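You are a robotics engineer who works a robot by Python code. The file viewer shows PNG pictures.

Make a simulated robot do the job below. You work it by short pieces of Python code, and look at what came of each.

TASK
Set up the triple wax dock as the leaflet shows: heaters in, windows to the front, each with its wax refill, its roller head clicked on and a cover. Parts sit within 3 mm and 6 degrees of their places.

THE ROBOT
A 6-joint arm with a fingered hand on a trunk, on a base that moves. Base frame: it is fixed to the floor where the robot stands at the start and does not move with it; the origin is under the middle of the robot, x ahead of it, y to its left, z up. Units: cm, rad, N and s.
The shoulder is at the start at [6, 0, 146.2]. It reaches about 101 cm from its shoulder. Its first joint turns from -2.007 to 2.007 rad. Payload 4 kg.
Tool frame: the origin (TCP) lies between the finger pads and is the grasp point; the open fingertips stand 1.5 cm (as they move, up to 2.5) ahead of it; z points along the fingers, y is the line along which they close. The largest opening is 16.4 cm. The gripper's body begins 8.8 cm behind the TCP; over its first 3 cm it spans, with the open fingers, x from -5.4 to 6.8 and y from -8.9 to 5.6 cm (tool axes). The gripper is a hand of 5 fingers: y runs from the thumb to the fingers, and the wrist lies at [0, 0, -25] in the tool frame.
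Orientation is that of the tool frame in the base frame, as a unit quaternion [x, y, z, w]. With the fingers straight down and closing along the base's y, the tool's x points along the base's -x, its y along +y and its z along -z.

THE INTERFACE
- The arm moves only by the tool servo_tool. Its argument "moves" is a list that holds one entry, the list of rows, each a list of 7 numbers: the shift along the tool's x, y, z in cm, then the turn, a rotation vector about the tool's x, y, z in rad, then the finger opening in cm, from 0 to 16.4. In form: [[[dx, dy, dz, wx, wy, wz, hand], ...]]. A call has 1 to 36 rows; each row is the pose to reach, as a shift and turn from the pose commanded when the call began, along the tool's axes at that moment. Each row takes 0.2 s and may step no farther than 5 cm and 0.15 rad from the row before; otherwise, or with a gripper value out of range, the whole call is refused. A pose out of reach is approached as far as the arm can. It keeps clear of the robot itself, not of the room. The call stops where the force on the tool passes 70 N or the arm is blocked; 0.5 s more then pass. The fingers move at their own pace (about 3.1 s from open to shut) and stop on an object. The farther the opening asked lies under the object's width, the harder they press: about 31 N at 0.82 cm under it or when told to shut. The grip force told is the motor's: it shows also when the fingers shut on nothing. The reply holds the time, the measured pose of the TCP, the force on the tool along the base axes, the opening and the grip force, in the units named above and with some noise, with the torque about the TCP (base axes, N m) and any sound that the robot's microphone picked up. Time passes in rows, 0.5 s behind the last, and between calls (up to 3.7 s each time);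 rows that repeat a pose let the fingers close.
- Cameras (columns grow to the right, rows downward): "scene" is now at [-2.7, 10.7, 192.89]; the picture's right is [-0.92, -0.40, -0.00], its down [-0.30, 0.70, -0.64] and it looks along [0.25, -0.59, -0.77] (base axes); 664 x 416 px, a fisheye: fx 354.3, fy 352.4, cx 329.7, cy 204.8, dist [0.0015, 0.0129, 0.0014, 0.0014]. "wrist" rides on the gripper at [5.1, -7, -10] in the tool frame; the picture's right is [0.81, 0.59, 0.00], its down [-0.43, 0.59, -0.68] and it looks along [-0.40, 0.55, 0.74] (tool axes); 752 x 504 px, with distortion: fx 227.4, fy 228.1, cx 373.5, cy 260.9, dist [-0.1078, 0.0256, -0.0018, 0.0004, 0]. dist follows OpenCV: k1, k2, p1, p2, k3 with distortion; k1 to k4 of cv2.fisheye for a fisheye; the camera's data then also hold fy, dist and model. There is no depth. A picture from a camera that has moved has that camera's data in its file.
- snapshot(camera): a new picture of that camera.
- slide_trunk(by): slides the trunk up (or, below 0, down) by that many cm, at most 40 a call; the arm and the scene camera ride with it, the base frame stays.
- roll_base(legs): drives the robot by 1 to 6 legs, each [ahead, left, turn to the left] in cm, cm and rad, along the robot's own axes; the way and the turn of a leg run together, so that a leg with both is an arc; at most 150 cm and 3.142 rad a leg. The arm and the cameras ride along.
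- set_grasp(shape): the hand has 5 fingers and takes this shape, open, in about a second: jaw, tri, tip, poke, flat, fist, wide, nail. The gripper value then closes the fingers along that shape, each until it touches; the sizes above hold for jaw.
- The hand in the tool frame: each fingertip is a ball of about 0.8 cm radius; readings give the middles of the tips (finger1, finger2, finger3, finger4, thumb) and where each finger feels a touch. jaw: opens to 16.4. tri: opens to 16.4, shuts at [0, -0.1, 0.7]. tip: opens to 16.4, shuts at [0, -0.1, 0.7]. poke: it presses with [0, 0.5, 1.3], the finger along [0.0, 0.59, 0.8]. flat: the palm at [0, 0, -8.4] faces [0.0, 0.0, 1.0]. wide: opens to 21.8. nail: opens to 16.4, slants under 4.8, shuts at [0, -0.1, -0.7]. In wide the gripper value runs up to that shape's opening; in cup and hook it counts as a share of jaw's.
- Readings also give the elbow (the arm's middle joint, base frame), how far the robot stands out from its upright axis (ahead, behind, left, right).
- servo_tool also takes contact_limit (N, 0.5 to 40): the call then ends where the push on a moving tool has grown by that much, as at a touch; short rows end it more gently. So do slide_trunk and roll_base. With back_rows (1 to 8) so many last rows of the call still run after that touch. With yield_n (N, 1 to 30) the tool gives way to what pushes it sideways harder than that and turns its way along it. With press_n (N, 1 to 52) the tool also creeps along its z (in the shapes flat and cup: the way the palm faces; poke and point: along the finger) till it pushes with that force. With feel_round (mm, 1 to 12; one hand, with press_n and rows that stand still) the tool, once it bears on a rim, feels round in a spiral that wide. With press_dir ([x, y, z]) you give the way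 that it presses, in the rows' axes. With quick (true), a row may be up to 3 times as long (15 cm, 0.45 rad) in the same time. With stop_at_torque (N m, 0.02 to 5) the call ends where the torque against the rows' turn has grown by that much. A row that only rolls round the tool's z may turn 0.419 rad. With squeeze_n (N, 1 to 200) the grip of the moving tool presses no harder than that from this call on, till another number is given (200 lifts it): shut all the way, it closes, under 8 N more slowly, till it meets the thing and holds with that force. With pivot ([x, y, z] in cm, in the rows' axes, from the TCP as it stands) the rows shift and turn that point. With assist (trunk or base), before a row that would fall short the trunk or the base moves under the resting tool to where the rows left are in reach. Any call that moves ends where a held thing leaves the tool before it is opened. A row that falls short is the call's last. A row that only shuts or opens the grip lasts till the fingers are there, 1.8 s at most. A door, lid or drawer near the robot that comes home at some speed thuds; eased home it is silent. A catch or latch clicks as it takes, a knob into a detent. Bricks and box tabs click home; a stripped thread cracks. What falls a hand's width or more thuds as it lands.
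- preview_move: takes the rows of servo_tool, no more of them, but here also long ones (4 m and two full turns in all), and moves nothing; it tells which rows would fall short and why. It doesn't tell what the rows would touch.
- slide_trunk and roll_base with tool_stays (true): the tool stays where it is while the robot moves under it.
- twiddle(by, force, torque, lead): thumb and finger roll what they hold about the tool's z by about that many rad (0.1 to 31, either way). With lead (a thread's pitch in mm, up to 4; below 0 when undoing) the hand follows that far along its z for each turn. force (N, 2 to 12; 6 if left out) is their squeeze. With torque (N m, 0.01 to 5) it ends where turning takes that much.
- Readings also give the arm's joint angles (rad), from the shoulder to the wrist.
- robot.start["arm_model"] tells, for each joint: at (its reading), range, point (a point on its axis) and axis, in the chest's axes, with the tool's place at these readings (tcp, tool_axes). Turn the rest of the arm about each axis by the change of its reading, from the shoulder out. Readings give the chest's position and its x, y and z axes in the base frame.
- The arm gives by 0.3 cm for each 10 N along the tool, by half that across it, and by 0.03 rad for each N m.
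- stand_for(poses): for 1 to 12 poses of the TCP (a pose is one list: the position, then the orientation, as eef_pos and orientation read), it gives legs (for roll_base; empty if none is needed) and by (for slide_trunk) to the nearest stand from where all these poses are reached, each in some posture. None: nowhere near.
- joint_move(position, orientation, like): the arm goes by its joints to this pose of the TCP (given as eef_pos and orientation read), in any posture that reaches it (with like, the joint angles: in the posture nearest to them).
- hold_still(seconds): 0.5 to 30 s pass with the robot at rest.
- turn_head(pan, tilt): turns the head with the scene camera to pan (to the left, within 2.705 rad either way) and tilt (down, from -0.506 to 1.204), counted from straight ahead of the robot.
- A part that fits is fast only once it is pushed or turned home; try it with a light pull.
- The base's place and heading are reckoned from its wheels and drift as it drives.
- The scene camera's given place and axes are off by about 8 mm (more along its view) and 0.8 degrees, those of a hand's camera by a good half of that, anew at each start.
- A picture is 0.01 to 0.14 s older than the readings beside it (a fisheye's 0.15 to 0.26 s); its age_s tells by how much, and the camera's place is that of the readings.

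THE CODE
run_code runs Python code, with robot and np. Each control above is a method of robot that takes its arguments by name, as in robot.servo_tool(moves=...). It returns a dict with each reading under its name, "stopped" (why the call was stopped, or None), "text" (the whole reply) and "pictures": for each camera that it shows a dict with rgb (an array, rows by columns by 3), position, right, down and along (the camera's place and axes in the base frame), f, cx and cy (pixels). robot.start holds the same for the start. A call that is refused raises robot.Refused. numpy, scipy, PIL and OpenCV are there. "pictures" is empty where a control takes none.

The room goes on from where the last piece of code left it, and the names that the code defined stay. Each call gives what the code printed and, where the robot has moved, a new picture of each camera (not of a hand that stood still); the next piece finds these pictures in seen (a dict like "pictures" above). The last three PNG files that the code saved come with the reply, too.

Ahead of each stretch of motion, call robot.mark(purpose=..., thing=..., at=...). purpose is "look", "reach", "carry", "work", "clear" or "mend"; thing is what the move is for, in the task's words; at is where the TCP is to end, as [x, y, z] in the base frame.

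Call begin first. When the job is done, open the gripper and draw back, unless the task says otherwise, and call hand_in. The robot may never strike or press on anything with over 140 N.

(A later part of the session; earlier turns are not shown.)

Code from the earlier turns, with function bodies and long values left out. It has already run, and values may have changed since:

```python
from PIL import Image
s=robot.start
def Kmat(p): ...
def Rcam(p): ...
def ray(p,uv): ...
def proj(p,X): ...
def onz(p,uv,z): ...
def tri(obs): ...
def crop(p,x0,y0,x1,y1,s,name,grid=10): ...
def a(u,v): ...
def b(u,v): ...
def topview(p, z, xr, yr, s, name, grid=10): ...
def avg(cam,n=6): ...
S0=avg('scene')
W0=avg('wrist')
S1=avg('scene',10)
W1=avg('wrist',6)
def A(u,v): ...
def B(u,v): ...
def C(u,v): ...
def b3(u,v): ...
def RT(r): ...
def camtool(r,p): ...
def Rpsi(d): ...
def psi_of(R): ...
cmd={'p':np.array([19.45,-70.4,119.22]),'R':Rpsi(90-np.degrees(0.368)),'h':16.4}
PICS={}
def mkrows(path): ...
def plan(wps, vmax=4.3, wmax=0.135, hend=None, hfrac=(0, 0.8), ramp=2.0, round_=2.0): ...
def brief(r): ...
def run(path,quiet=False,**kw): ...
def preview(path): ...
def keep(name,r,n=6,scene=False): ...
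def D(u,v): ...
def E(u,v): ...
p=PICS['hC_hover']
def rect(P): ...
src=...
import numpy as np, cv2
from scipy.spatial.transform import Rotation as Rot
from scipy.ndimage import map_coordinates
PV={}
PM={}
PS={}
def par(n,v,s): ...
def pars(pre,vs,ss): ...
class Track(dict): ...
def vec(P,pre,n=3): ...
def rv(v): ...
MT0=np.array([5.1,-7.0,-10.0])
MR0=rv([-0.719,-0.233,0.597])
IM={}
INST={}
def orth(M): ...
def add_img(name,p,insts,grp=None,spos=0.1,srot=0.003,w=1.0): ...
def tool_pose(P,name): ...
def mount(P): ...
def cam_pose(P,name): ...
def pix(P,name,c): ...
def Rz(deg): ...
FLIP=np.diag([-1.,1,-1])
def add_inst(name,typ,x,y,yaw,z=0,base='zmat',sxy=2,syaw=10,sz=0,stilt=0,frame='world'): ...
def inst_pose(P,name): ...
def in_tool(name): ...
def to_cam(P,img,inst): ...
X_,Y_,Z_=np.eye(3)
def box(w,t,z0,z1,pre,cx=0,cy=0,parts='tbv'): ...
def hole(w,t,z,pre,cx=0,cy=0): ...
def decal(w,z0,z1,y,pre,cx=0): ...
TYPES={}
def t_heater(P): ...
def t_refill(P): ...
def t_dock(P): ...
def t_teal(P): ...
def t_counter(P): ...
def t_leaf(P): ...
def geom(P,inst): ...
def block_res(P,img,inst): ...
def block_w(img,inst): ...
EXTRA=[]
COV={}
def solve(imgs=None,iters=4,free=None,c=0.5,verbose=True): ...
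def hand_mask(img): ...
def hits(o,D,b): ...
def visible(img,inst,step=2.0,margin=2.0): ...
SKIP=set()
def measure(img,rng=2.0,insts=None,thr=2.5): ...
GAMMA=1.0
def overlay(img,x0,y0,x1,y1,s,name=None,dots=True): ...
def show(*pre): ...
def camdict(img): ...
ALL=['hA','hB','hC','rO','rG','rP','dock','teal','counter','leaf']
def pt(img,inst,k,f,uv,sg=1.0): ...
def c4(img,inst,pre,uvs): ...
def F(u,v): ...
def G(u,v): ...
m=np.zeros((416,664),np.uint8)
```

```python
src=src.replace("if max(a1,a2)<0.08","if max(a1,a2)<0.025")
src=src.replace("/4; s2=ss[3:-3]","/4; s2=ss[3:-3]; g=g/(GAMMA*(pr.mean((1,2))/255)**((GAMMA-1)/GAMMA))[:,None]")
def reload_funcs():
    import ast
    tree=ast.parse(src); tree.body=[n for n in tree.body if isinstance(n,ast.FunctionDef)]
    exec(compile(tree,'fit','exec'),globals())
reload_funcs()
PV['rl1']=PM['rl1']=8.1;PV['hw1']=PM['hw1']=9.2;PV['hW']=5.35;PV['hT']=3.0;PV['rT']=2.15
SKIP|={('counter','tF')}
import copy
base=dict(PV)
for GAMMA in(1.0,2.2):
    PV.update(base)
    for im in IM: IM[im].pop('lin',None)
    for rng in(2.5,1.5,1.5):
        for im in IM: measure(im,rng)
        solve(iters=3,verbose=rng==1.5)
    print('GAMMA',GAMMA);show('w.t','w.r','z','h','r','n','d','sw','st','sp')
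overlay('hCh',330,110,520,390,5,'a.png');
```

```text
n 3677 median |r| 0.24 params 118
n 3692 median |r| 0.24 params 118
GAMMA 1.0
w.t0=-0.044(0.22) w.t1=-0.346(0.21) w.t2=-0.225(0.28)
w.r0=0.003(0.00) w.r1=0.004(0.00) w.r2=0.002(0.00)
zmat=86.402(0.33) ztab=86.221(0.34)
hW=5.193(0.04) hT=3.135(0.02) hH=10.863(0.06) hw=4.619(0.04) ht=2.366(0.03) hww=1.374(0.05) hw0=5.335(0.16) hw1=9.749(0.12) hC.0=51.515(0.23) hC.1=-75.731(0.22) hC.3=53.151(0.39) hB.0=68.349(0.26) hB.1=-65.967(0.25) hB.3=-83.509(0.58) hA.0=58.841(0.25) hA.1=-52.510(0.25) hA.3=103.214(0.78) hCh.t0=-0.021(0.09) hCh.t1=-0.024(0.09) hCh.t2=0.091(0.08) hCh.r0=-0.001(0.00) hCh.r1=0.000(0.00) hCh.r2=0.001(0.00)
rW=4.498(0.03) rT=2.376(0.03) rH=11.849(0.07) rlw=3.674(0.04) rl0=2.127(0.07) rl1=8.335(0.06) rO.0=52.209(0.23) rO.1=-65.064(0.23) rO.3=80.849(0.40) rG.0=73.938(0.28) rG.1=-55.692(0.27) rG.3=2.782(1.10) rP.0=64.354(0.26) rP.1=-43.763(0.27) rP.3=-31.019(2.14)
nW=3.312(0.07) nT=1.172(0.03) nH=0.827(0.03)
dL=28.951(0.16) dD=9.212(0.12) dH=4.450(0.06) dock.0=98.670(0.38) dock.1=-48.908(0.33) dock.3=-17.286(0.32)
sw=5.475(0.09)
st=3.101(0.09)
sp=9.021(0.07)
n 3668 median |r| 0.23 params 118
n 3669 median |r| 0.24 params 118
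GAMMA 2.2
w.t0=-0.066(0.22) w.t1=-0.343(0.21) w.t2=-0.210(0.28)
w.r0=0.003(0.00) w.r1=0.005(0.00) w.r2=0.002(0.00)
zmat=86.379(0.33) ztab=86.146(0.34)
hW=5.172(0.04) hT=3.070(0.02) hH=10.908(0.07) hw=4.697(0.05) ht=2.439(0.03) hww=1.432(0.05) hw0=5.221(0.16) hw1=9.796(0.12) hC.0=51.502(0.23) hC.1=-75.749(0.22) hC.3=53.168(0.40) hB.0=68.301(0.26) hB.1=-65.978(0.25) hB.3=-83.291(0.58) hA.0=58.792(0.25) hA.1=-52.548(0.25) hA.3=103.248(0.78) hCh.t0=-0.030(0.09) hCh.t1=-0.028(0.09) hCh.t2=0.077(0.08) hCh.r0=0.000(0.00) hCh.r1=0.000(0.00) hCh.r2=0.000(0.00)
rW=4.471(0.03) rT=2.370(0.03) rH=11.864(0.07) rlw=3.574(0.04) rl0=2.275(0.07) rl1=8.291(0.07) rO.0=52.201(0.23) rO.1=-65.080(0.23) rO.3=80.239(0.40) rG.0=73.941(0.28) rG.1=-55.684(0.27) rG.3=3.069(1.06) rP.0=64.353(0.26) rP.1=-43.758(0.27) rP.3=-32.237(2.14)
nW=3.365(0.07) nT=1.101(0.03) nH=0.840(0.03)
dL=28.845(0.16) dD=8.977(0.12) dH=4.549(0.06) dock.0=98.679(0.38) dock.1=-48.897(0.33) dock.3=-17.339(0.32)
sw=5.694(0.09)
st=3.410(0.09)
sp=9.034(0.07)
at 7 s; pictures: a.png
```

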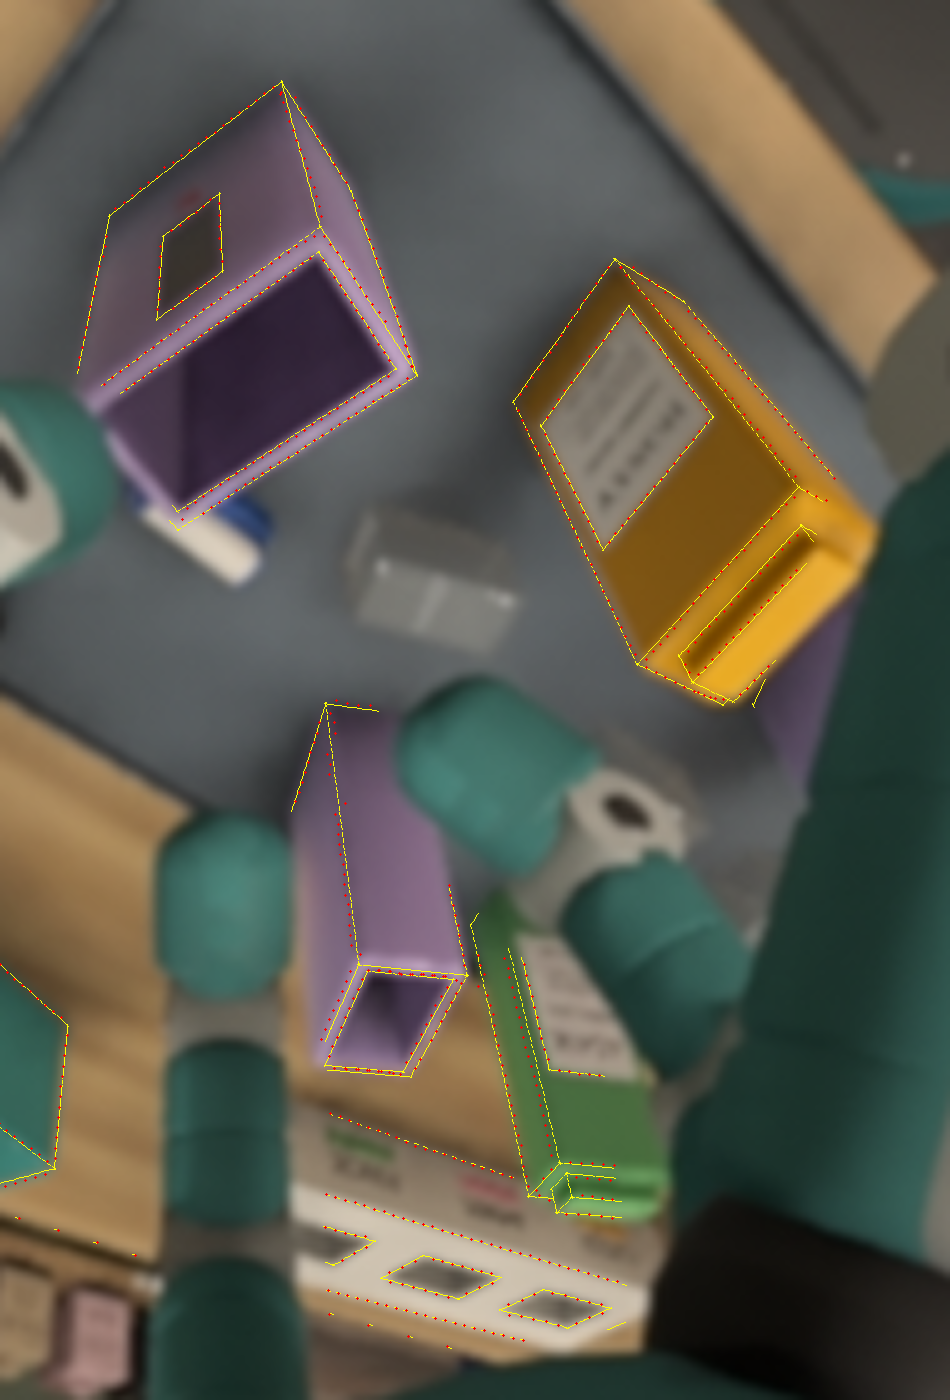

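```python
def to_cmd(img,p,R):
    Rf,tf=tool_pose(PV,img); c=IM[img]['p']['cmd']
    return c['p']+(np.array(p)-tf), R@Rf.T@c['R']
def grasp_pose(inst,ztip,yoff,flip=False):
    R,t=inst_pose(PV,inst); yaw=PV[inst+'.3']+(180 if flip else 0); Rt=Rpsi(yaw)
    return t+[0,0,ztip+0.6]+Rt[:,1]*yoff, Rt
print(tool_pose(PV,'hCh'))
pg,Rg=grasp_pose('hC',PV['hH']-2.0,0.38); pc,Rc=to_cmd('hCh',pg,Rg); print(pg,pc,psi_of(Rc),Rc[:,2])
Rc=Rpsi(psi_of(Rc))
path=plan([(pc+[0,0,5],Rc),(pc,Rc)],vmax=3.0); path+=[(pc,Rc,0.0)]
robot.mark(purpose='reach',thing='first heater',at=pg.tolist())
r=run(path,squeeze_n=15); p=keep('hCg',r)
crop(p,230,60,530,380,4,'a.png');
```

```text
(array([[-0.798,  0.603, -0.002],
       [ 0.603,  0.798,  0.007],
       [ 0.006,  0.004, -1.   ]]), array([ 52.012, -75.987, 105.733]))
[ 51.73  -75.445  95.886] [ 51.518 -75.457  96.153] 53.24939657241006 [ 0.002 -0.007 -1.   ]
{'stopped': None, 'time': 12.0, 'eef_pos': [51.48, -75.54, 96.16], 'force': [0.0, 0.6, 0.0], 'wrist_torque': [-0.01, 0.01, -0.01], 'width': 0.0, 'finger_force': 15.2}
 psi 52.91 zaxis [-0.001  0.004 -1.   ]  cmd [ 51.518 -75.457  96.153] psi 53.25 j [0.796, 1.152, 0.0, 1.593, 0.003, 0.398, -2.089]
  fingertips: [[10.07, -3.23, -0.01], [0.59, 0.55, 0.82], [-0.62, 0.45, 0.81], [-9.96, -3.2, 0.01], [0.02, -0.49, 0.6]]
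  joints allow a turn about the tool's z of: [5.061, -0.873]
hCg cam in tool (reading) [ 5.071 -6.85  -9.884]  (cmd) [ 5.062 -6.941 -9.885]
at 15 s; pictures: scene, wrist, a.png
```

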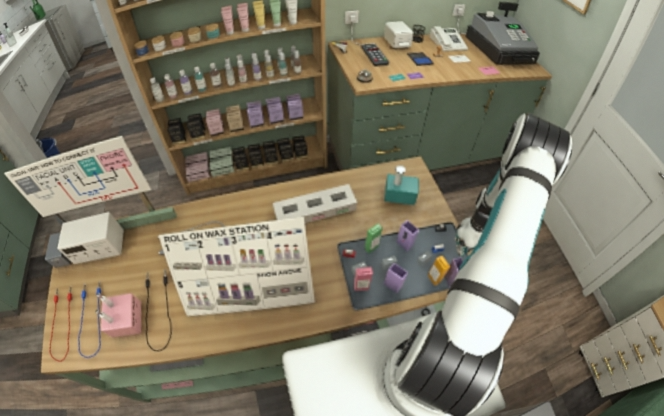

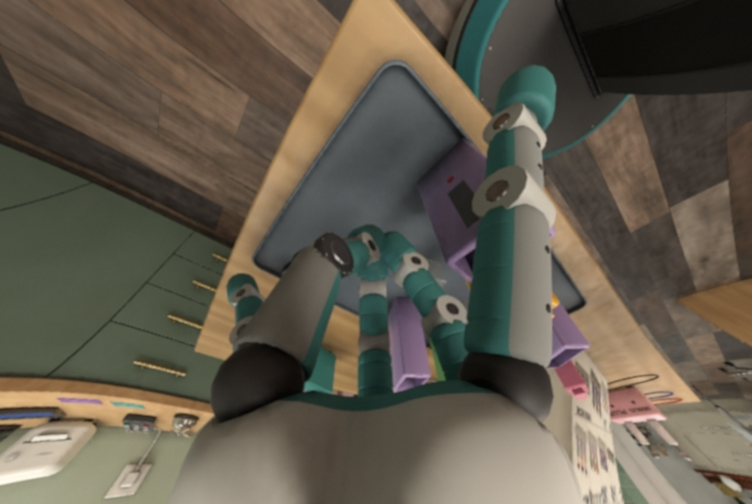

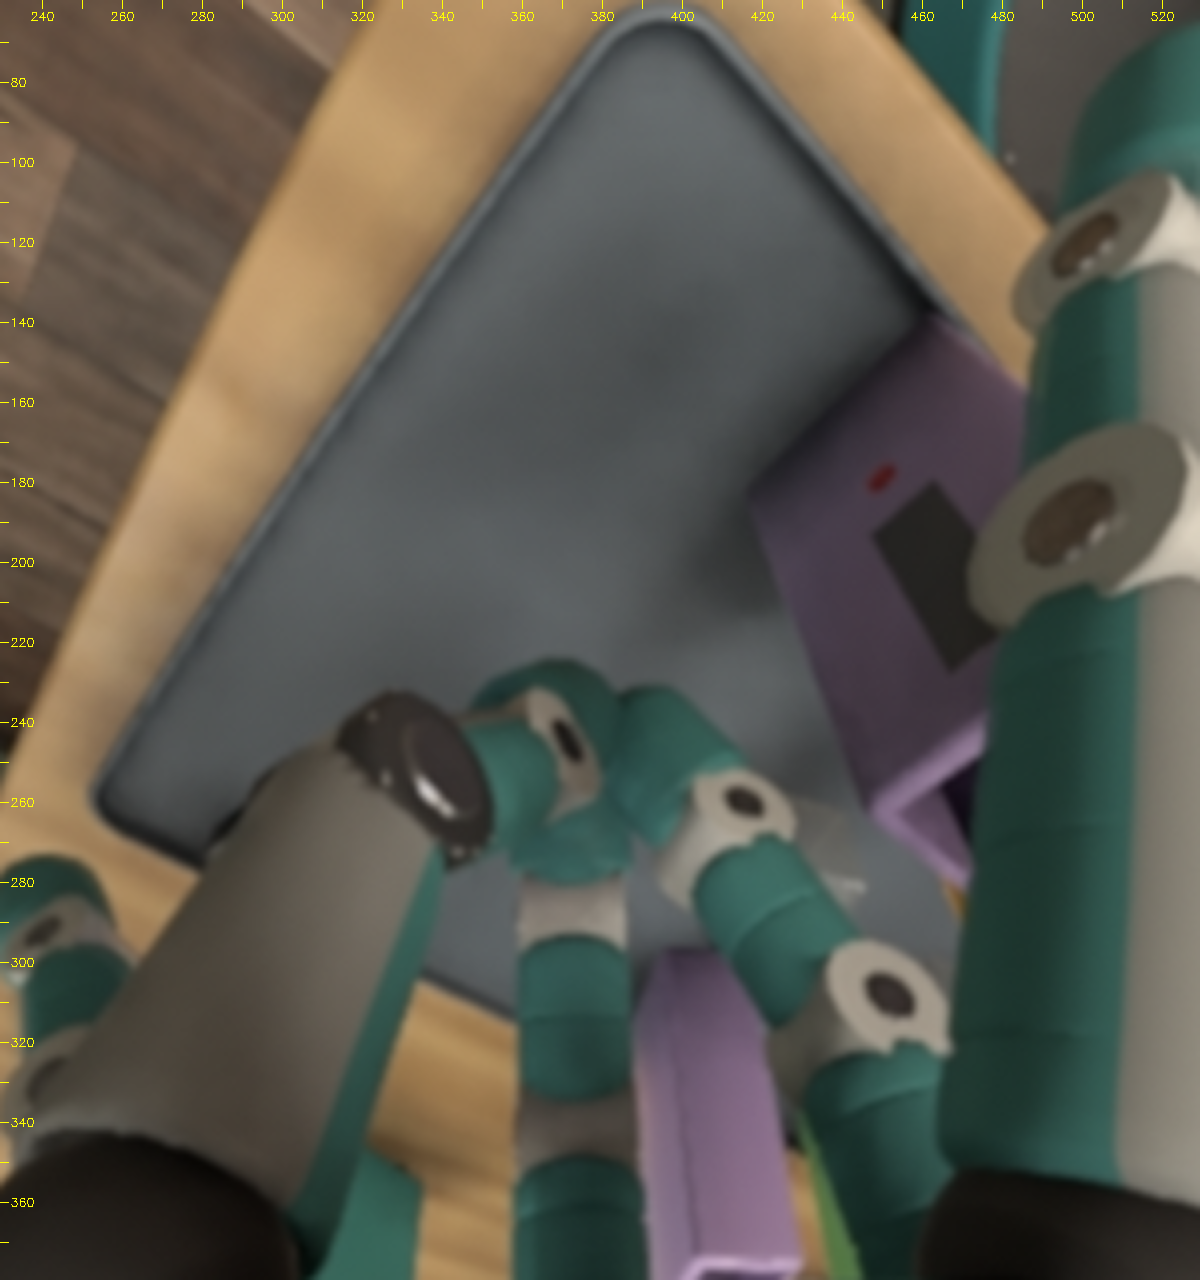

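```python
p=PICS['hCg']; print(p['r']['text'])
Sg=avg('scene',8)
crop(Sg,400,215,490,305,12,'b.png')
crop(p,380,40,640,440,4,'a.png');
```

```text
time: 12.0
eef_pos: [51.48, -75.54, 96.16]
orientation: [0.318, 0.948, 0.002, -0.001]
force: [0.0, 0.6, 0.0]
wrist_torque: [-0.01, 0.01, -0.01]
width: 0.0
finger_force: 15.2
shape: tri
fingertips: [[10.07, -3.23, -0.01], [0.59, 0.55, 0.82], [-0.62, 0.45, 0.81], [-9.96, -3.2, 0.01], [0.02, -0.49, 0.6]]
joint angles: [0.796, 1.152, 0.0, 1.593, 0.003, 0.398, -2.089]
elbow: [43.75, -57.78, 156.78]
joints allow a turn about the tool's z of: [5.061, -0.873]
trunk travel left (down, up): [-99.0, 0.0]
robot x, y, heading: [24.39, -24.41, -0.368]
stands out: [53.2, 33.3, 30.8, 45.7]
chest position: [24.97, -24.71, 146.2]
chest axes: [[0.9335, -0.3585, -0.0013], [0.3585, 0.9335, 0.0009], [0.0009, -0.0013, 1.0]]
head pan, tilt: [-0.25, 0.92]
at 20 s; pictures: b.png, a.png
```

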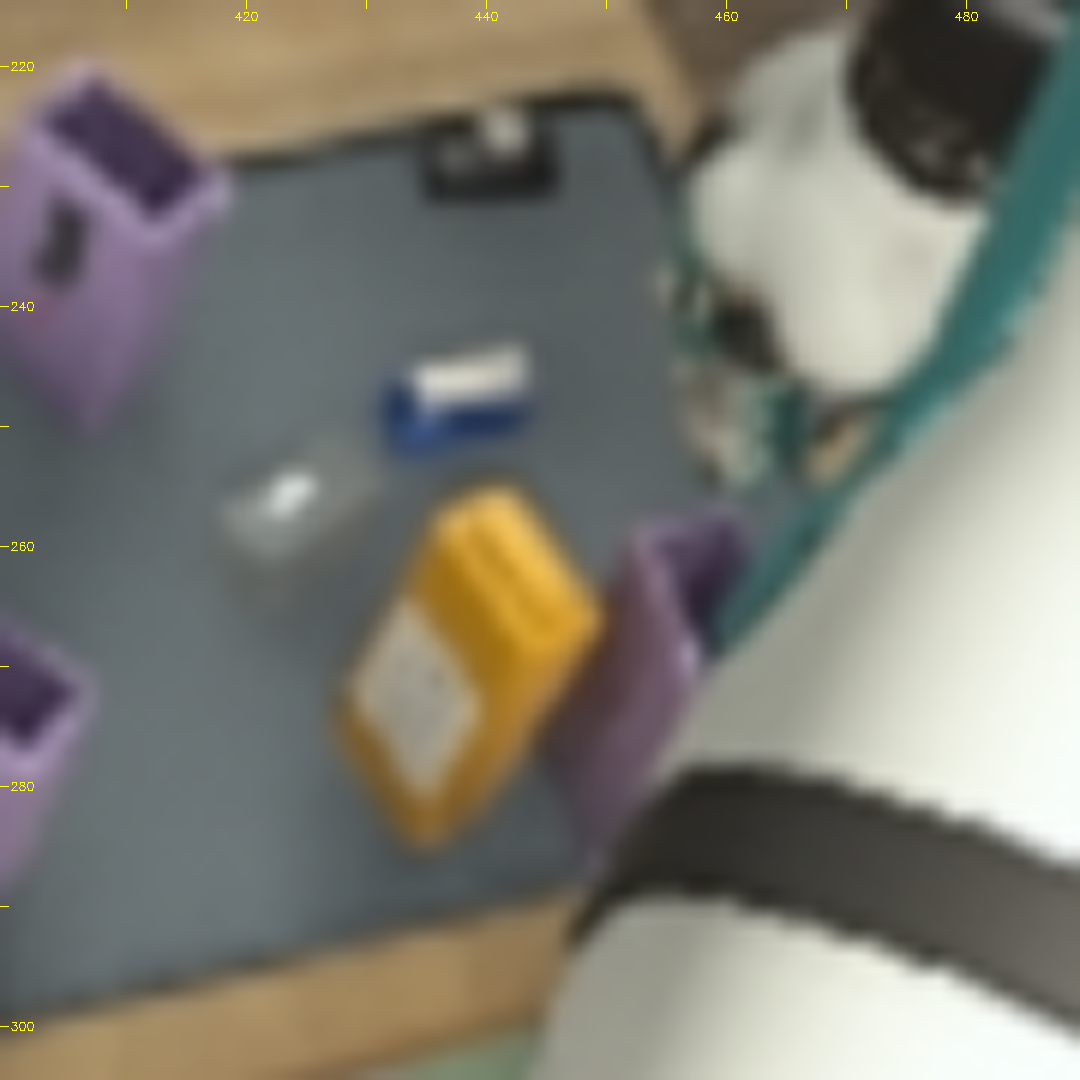

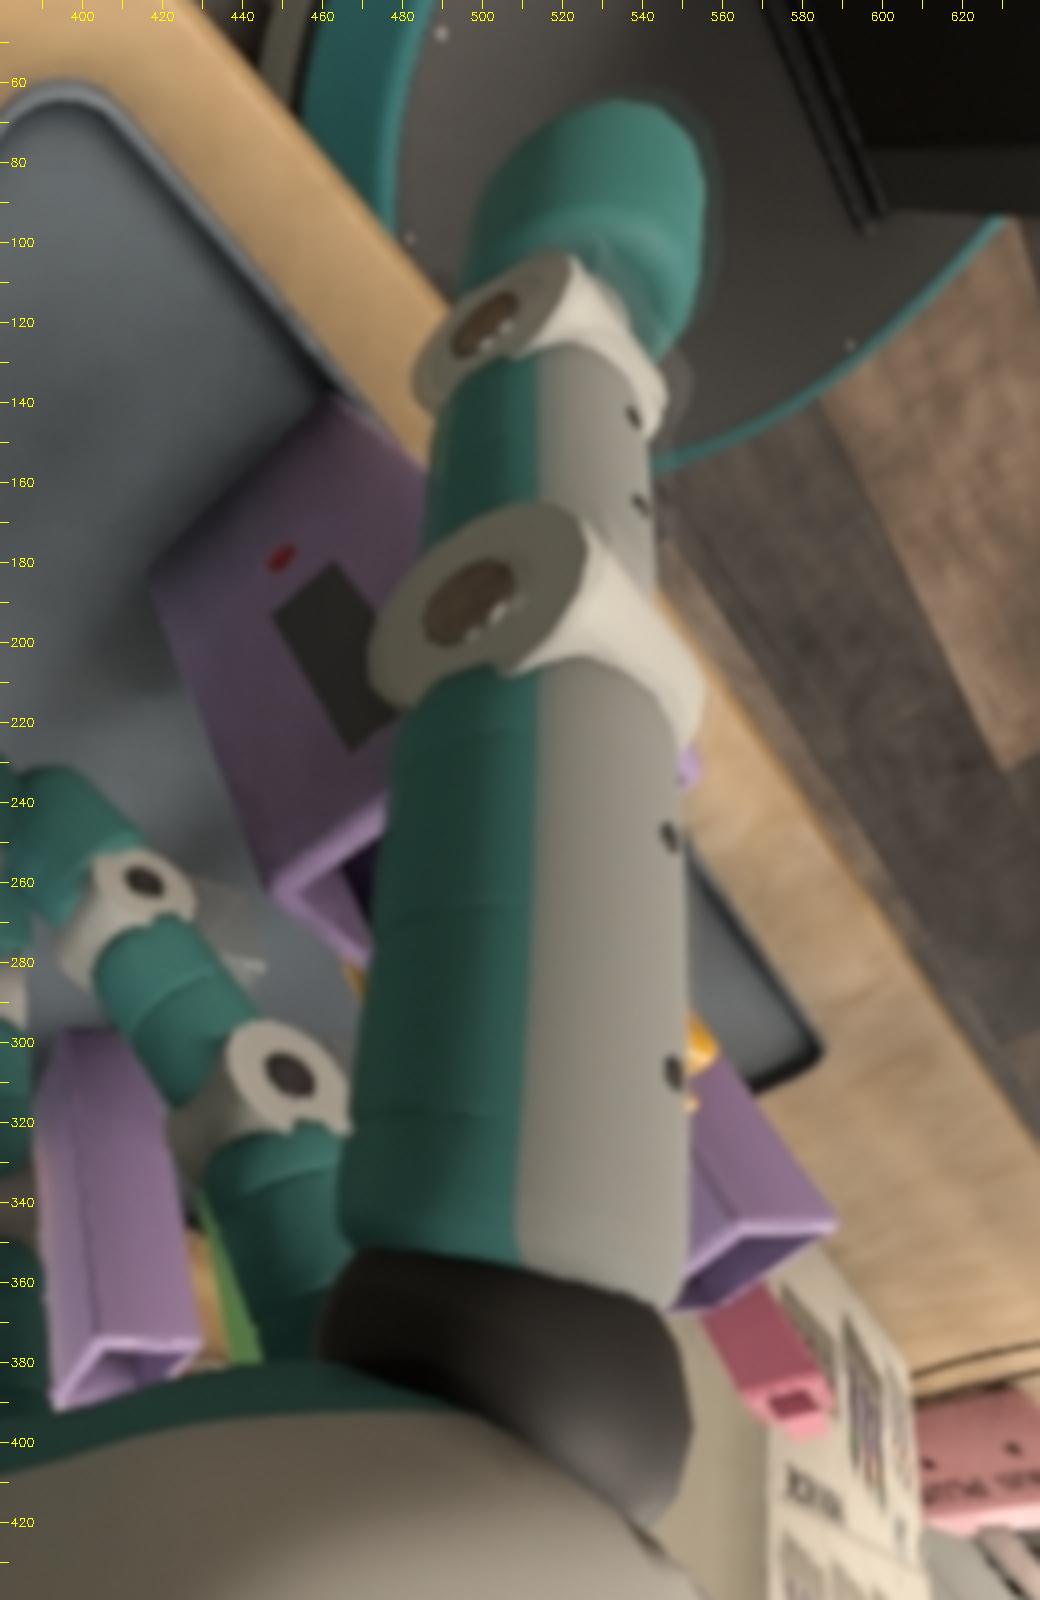

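```python
# finger1's place changes with the opening: draw its mask from its tip reading
src=src[:src.index('def hand_mask')]+r'''def hand_mask(img):
    d=IM[img]; near=np.zeros((504,752),np.uint8); far=near.copy()
    cv2.fillPoly(near,[np.array([(160,504),(185,430),(205,395),(208,355),(240,338),(300,345),(312,388),(400,378),(455,375),(458,348),(545,360),(558,400),(562,420),(590,504)])],1)
    ft=d['p'].get('tips')
    if ft is None and 'r' in d['p']: ft=d['p']['r']['fingertips']
    MR,MT=mount(PV); uv=pix(PV,img,(np.array(ft,float)-MT)@MR)
    I=lambda v:(int(v[0]),int(v[1]))
    rt=np.hypot(*ft[4][:2])
    if rt>6:
        cv2.line(near,I(uv[4]),(235,200),1,100); cv2.line(near,(235,200),(255,380),1,110)
    else:
        kn=np.array([np.interp(rt,[0.5,3.6],[327,266]),np.interp(rt,[0.5,3.6],[258,203])])
        cv2.line(near,I(uv[4]+[0,2]),I(kn),1,52); cv2.circle(near,I(kn),32,1,-1)
        cv2.fillPoly(near,[np.array([kn+[-50,10],kn+[-20,-25],kn+[26,10],(308,365),(208,360)]).astype(int)],1)
    r1=np.hypot(*ft[0][:2]); kx=np.interp(r1,[9,10.5,11.7],[535,513,552]); 
    cv2.line(near,I(uv[0]),(int(kx),195),1,84); cv2.line(near,(int(kx),195),(508,380),1,92)
    cv2.line(far,I(uv[2]+[2,2]),(375,400),1,36); cv2.line(far,I(uv[1]+[3,0]),I(uv[1]+[48,42]),1,44);cv2.line(far,I(uv[1]+[48,42]),(480,380),1,44)
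    cv2.line(far,I(uv[3]),(260,360),1,46)
    return near,far
'''+src[src.index('def hits'):]
reload_funcs()
add_inst('hC2','heater',47.3,-70.3,69,stilt=3,sz=0.1)
L=[i for i in ALL if i!='hC']+['hC2']
add_img('hCg',PICS['hCg'],L)
def H4(u,v): return (380+u/4-.5,40+v/4-.5)
c4('hCg','hC2','b',[H4(330,392),H4(148,580),None,None]); c4('hCg','hC2','t',[None,H4(268,888),None,None])
pt('hCg','hC2','w0',1,H4(272,614));pt('hCg','hC2','w0',0,H4(333,562));pt('hCg','hC2','w1',1,H4(353,752))
solve(iters=5,c=2); IM['hCg']['pts']=[]
for rng in(3,2,1.5):
    measure('hCg',rng); solve(iters=3)
show('w.t','w.r','z','hC','hW','hT','hH')
R,t=tool_pose(PV,'hCg'); print(t,psi_of(R),R[:,2])
for i in('hC','hC2','rO'):
    Ro,to=inst_pose(PV,i); print(i,'top centre in tool',R.T@(to+Ro[:,2]*PV['hH']-t))
c=overlay('hCg',220,40,640,440,3,None)
IM['hCg']['insts']=['hC']; 
E_,_=geom(PV,'hC'); Rr,tr=to_cam(PV,'hCg','hC')
for k,e in E_.items():
    uv=pix(PV,'hCg',np.array([e[0],e[1]])@Rr.T+tr); cv2.line(c,*[tuple(((u-[220,40]+.5)*3).astype(int).tolist()) for u in uv],(0,255,255),1)
IM['hCg']['insts']=L
Image.fromarray(c).save('a.png')
```

```text
n 3681 median |r| 0.26 params 130
n 4214 median |r| 0.25 params 130
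n 4201 median |r| 0.24 params 130
n 4190 median |r| 0.25 params 130
w.t0=-0.057(0.21) w.t1=-0.351(0.21) w.t2=-0.215(0.28)
w.r0=0.003(0.00) w.r1=0.005(0.00) w.r2=0.004(0.00)
zmat=86.375(0.31) ztab=86.121(0.32)
hC.0=51.449(0.22) hC.1=-75.787(0.21) hC.3=53.078(0.39) hCh.t0=-0.047(0.07) hCh.t1=-0.066(0.07) hCh.t2=0.067(0.06) hCh.r0=-0.001(0.00) hCh.r1=0.001(0.00) hCh.r2=0.000(0.00) hC2.0=48.387(0.22) hC2.1=-69.483(0.22) hC2.2=-0.018(0.08) hC2.3=65.788(0.76) hC2.4=0.543(0.37) hC2.5=-0.874(0.32) hCg.t0=0.015(0.07) hCg.t1=0.045(0.07) hCg.t2=-0.003(0.07) hCg.r0=0.001(0.00) hCg.r1=-0.001(0.00) hCg.r2=0.000(0.00)
hW=5.138(0.04)
hT=3.092(0.02)
hH=10.931(0.06)
[ 51.547 -75.444  96.096] 52.884046501281674 [-0.     0.007 -1.   ]
hC top centre in tool [-0.123 -0.326 -1.213]
hC2 top centre in tool [ 6.261  2.715 -1.149]
rO top centre in tool [ 5.733  8.602 -1.142]
at 20 s; pictures: a.png
```

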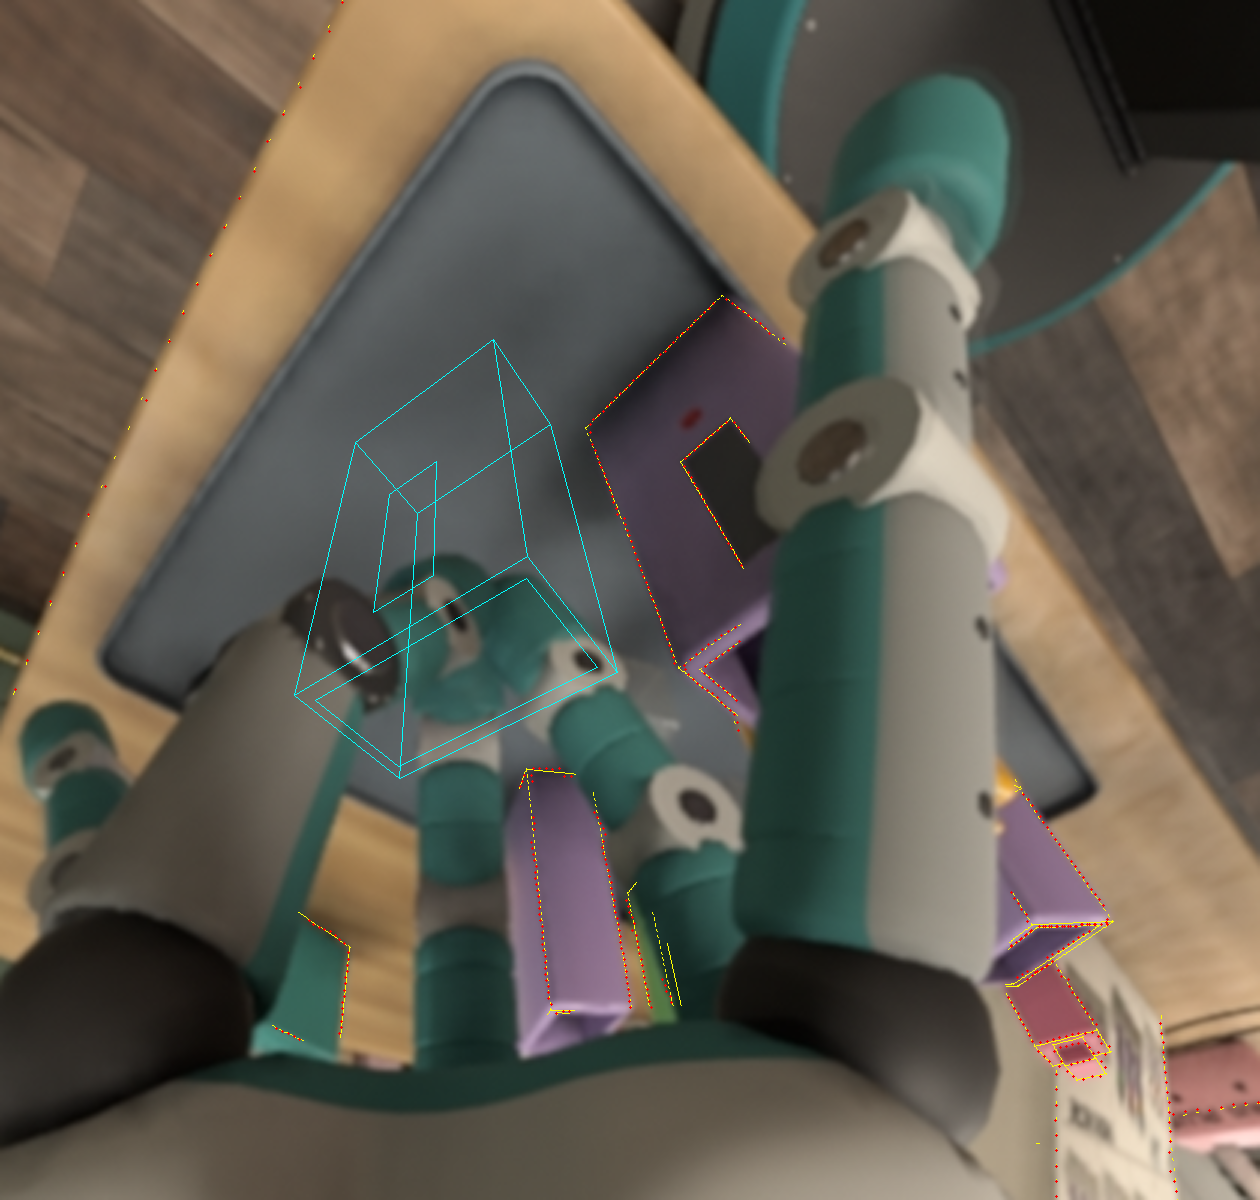

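```python
robot.mark(purpose='mend',thing='heater that slipped out of the fingers',at=[52.5,-75,106])
path=plan([(cmd['p']+[0,0,6],cmd['R']),(np.array([53,-74.6,106.5]),Rpsi(45))],hend=4.0,hfrac=(0.5,1))
r=run(path,squeeze_n=8,quiet=True)
r=robot.set_grasp(shape='jaw'); cmd['h']=16.4; print(r['fingertips'],r['width'])
pg,Rg=grasp_pose('hB',PV['hH']-2.0,0.38); print(pg)
path=plan([(pg+[0,0,7.5],Rg)],hend=7.6,hfrac=(0,0.6))
if preview(path):
    robot.mark(purpose='reach',thing='first heater',at=(pg+[0,0,7.5]).tolist())
    r=run(path); p=keep('hBh',r)
    add_img('hBh',p,L)
    for rng in(4,2.5,1.5):
        measure('hBh',rng); solve(iters=3)
    show('w.t','w.r','z','hB','hW','hT','hH')
    overlay('hBh',220,40,640,440,3,'a.png')
```

```text
[[8.58, -2.84, 0.55], [5.2, 7.09, 0.71], [-5.22, 7.22, 0.72], [-8.71, -2.75, 0.57], [0.06, -8.9, 0.71]] 15.54
[ 68.315 -66.428  95.906]
19 rows: every row is in reach
fingertips at the last pose, as now bent (base frame): [[76.6, -62.5, 102.7], [74.4, -72.8, 102.6], [64.0, -74.1, 102.6], [59.5, -64.5, 102.7], [67.3, -57.3, 102.6]]
{'stopped': None, 'time': 27.5, 'eef_pos': [68.49, -66.08, 103.3], 'force': [-0.5, 0.4, 0.3], 'wrist_torque': [-0.02, 0.02, -0.01], 'width': 7.52, 'finger_force': 0.0}
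 psi -82.89 zaxis [-0.006 -0.    -1.   ]  cmd [ 68.315 -66.428 103.406] psi -83.15 j [0.436, 1.0, 0.0, 1.639, -0.009, 0.508, 0.653]
  fingertips: [[4.4, -1.35, 0.66], [2.69, 3.72, 0.71], [-2.74, 3.68, 0.64], [-4.49, -1.39, 0.66], [0.04, -4.58, 0.68]]
  joints allow a turn about the tool's z of: [2.269, -3.665]
hBh cam in tool (reading) [ 5.124 -6.825 -9.988]  (cmd) [ 5.368 -7.169 -9.854]
n 5093 median |r| 0.28 params 136
n 5061 median |r| 0.26 params 136
n 4969 median |r| 0.26 params 136
w.t0=0.013(0.09) w.t1=-0.334(0.09) w.t2=-0.222(0.28)
w.r0=0.003(0.00) w.r1=0.005(0.00) w.r2=0.003(0.00)
zmat=86.304(0.30) ztab=85.983(0.31)
hB.0=68.265(0.08) hB.1=-65.958(0.08) hB.3=-83.389(0.37) hBh.t0=0.008(0.10) hBh.t1=-0.006(0.10) hBh.t2=0.121(0.06) hBh.r0=0.000(0.00) hBh.r1=0.000(0.00) hBh.r2=0.002(0.00)
hW=5.158(0.03)
hT=3.091(0.02)
hH=10.932(0.05)
at 28 s; pictures: scene, wrist, a.png
```

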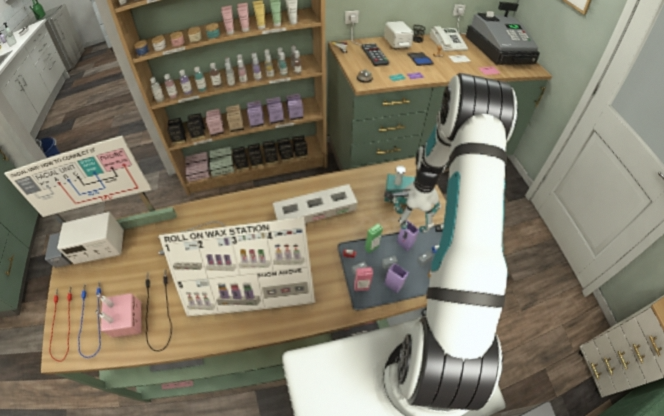

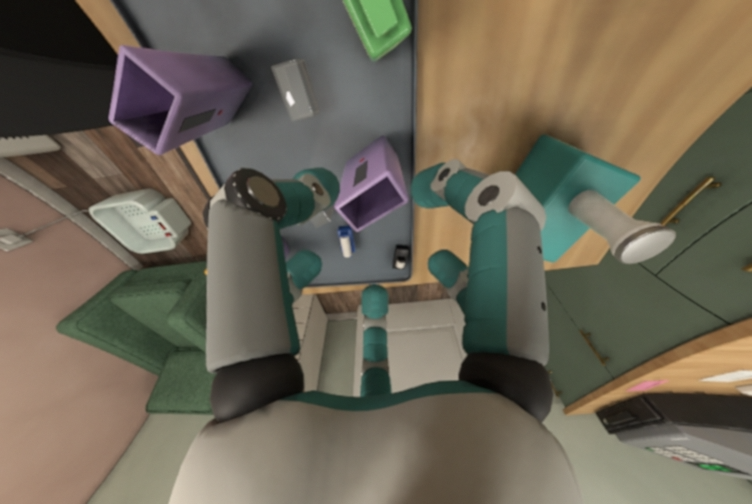

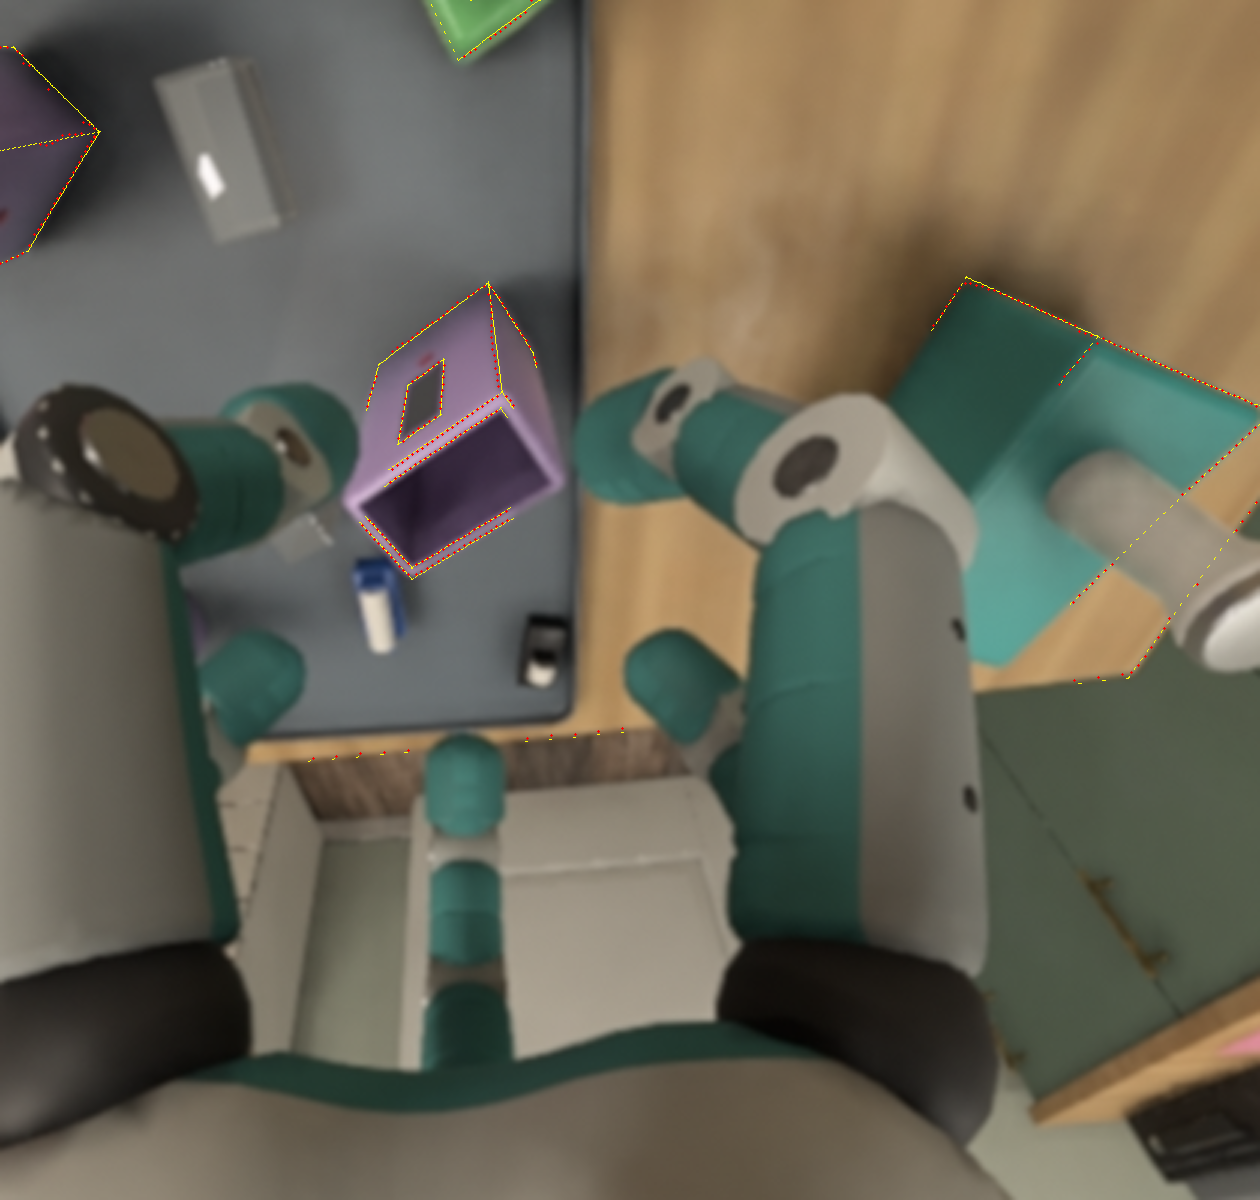

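```python
pg,Rg=grasp_pose('hB',PV['hH']-2.0,0.25); pc,Rc=to_cmd('hBh',pg,Rg); print(pg,pc,psi_of(Rc),Rc[:,2])
Rc=Rpsi(psi_of(Rc))
path=plan([(pc+[0,0,4],Rc),(pc,Rc)],vmax=2.6); path+=[(pc,Rc,7.6),(pc,Rc,4.8)]
robot.mark(purpose='reach',thing='first heater',at=pg.tolist())
r=run(path,squeeze_n=5); p=keep('hBg0',r)
crop(p,230,60,530,380,4,'a.png');
```

```text
[ 68.294 -66.207  95.836] [ 68.106 -66.481  95.833] -83.63485093740003 [ 0.007 -0.001 -1.   ]
{'stopped': None, 'time': 33.9, 'eef_pos': [68.16, -66.35, 95.76], 'force': [-0.8, 0.6, -0.1], 'wrist_torque': [0.0, 0.01, 0.04], 'width': 5.28, 'finger_force': 5.1}
 psi -83.58 zaxis [-0.01  -0.001 -1.   ]  cmd [ 68.106 -66.481  95.833] psi -83.63 j [0.442, 1.18, 0.0, 1.529, -0.01, 0.438, 0.656]
  mean force: [-0.15, 0.09, -0.3]
  fingertips: [[3.33, -0.98, 0.6], [1.62, 2.19, 0.41], [-1.62, 2.3, 0.44], [-3.34, -0.9, 0.59], [0.03, -2.89, 0.45]]
  touch: [[2.72, -1.05, 0.56], [1.6, 1.54, 0.39], -, [-2.7, -0.93, 0.54], -]
  joints allow a turn about the tool's z of: [2.269, -3.665]
hBg0 cam in tool (reading) [  5.127  -7.015 -10.048]  (cmd) [ 5.288 -7.138 -9.927]
at 34 s; pictures: scene, wrist, a.png
```

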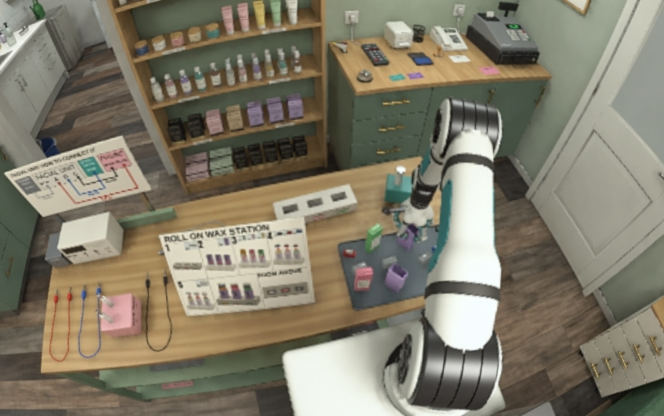

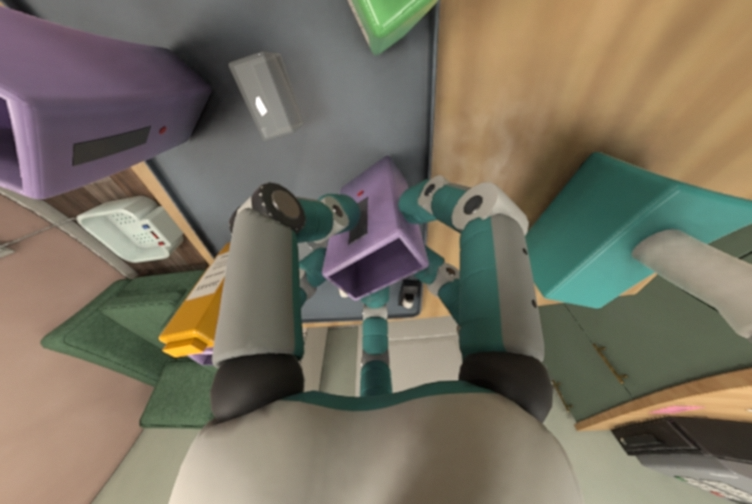

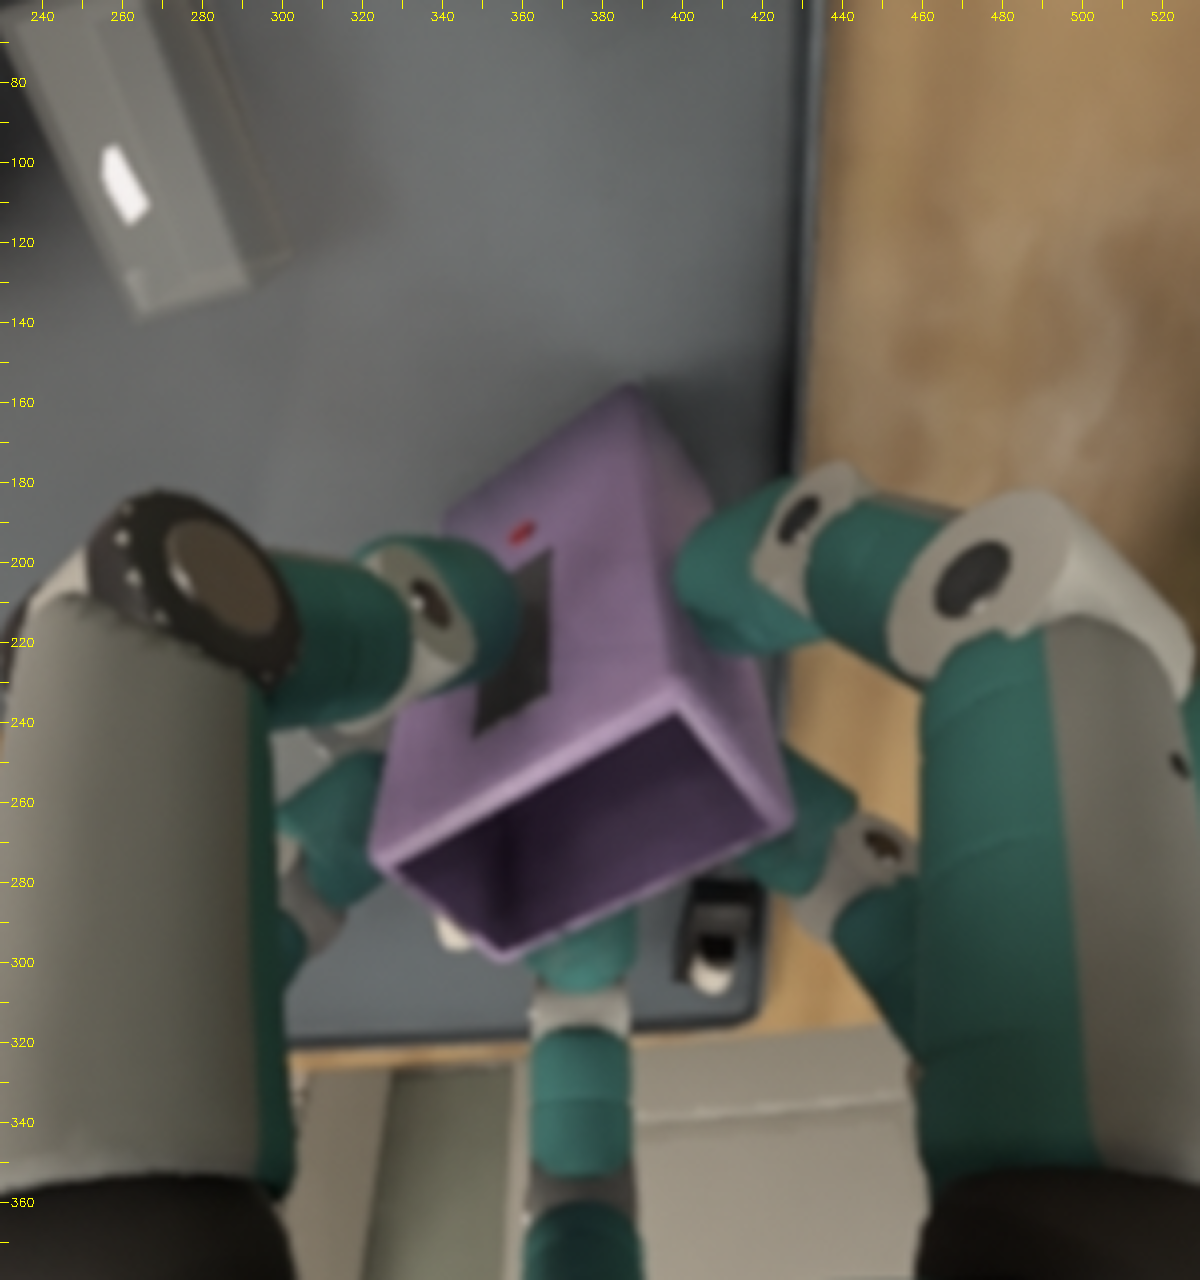

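```python
src=src[:src.index('def hand_mask')]+r'''def finger_chain(tip):
    tip=np.array(tip,float); r=np.hypot(*tip[:2]); u=np.r_[tip[:2]/r,0]
    if r<1.5: u=u
    dip=u*np.interp(r,[0.5,4.6,9,11.7],[1.5,5.4,8.9,10.6])+[0,0,tip[2]-2.0]
    pip=u*np.interp(r,[0.5,2.9,3.6,4.6,9,11.7],[3.75,6.0,6.5,7.0,7.7,8.4])+[0,0,np.interp(r,[0.5,4.6,9,11.7],[-3.9,-4.0,-4.7,-5.3])]
    base=u*4.6+[0,0,-9.8]
    S=[]
    for A,B,ra,rb in((tip,dip,0.85,1.0),(dip,pip,0.95,1.15),(pip,base,1.15,1.15)):
        S+=[np.r_[A+(B-A)*f,ra+(rb-ra)*f] for f in np.linspace(0,1,6)]
    return np.array(S)
def hand_spheres(ft): return np.concatenate([finger_chain(f) for f in ft])
def hand_mask(img):
    near=np.zeros((504,752),np.uint8)
    cv2.fillPoly(near,[np.array([(160,504),(185,430),(205,395),(208,355),(240,345),(300,348),(312,388),(400,378),(455,375),(458,348),(545,360),(558,400),(562,420),(590,504)])],1)
    return near,near
def hand_hides(img,c,mpx=2.0):
    d=IM[img]; ft=d['p'].get('tips')
    if ft is None: ft=d['p']['r']['fingertips']
    MR,MT=mount(PV); S=hand_spheres(ft); C=(S[:,:3]-MT)@MR
    L=np.linalg.norm(c,axis=1); u=c/L[:,None]; tt=u@C.T
    dist=np.sqrt(np.maximum((C**2).sum(1)[None]-tt**2,0))
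    return ((dist<S[:,3][None]+tt*mpx/227)&(tt<L[:,None]+0.3)&(tt>0)).any(1)
'''+src[src.index('def hits'):]
src=src.replace("        for j,Rj,oj,b in occ:\n","        if d['cam']=='w': ok&=~hand_hides(img,c)\n        for j,Rj,oj,b in occ:\n")
reload_funcs()
def add_held(name,typ,img,frm):
    # start from where the part stood, seen from the tool
    R,t=tool_pose(PV,img); Ro,to=inst_pose(PV,frm); q=R.T@(to-t); M=FLIP@R.T@Ro
    add_inst(name,typ,q[0],q[1],np.degrees(np.arctan2(M[1,0],M[0,0])),z=q[2],sxy=1,sz=0.3,syaw=10,stilt=5,frame='tool')
def held_info(name,H):
    R,t=inst_pose(PV,name); print(name,'bottom',t,'top',t+R[:,2]*H,'yaw %.2f tilt x %.2f y %.2f'%(PV[name+'.3'],PV[name+'.4'],PV[name+'.5']),'sd',[round(COV.get(name+'.%d'%i,0),2) for i in range(6)])
def fit_img(name,rngs=(3,2,1.5)):
    for rng in rngs:
        measure(name,rng); solve(iters=3,verbose=False)
robot.mark(purpose='reach',thing='first heater',at=pg.tolist())
r=run([(cmd['p'],cmd['R'],3.0)],squeeze_n=12); p=keep('hBg',r)
L.remove('hB') if False else None
L2=[i for i in L if i!='hB']
add_img('hBg',p,L2); add_held('hB_1','heater','hBg','hB'); IM['hBg']['insts'].append('hB_1')
fit_img('hBg',(5,3,2,1.5)); held_info('hB_1',PV['hH'])
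R,t=tool_pose(PV,'hBg');Ro,to=inst_pose(PV,'hB'); print('stood',R.T@(to-t))
overlay('hBg',230,60,530,380,4,'a.png');
```

```text
{'stopped': None, 'time': 34.9, 'eef_pos': [68.16, -66.36, 95.73], 'force': [-0.2, -0.9, 0.2], 'wrist_torque': [0.0, 0.02, 0.02], 'width': 4.95, 'finger_force': 12.5}
 psi -83.58 zaxis [-0.01   0.001 -1.   ]  cmd [ 68.106 -66.481  95.833] psi -83.63 j [0.442, 1.182, 0.0, 1.527, -0.01, 0.438, 0.658]
  mean force: [-0.18, 0.01, -0.15]
  fingertips: [[3.21, -0.98, 0.58], [1.4, 2.03, 0.32], [-1.33, 1.99, 0.35], [-3.27, -0.97, 0.6], [0.01, -2.46, 0.21]]
  touch: [[2.63, -1.07, 0.58], [1.45, 1.45, 0.29], [-1.3, 1.33, 0.29], [-2.68, -1.03, 0.67], [-0.05, -1.73, 0.31]]
  joints allow a turn about the tool's z of: [2.269, -3.665]
hBg cam in tool (reading) [  5.129  -7.045 -10.033]  (cmd) [ 5.288 -7.138 -9.897]
hB_1 bottom [ 0.083 -0.093  9.474] top [-0.023 -0.22  -1.402] yaw -0.02 tilt x 0.67 y 0.56 sd [np.float64(0.07), np.float64(0.07), np.float64(0.21), np.float64(0.34), np.float64(0.19), np.float64(0.16)]
stood [ 0.176 -0.287  9.378]
at 35 s; pictures: scene, wrist, a.png
```

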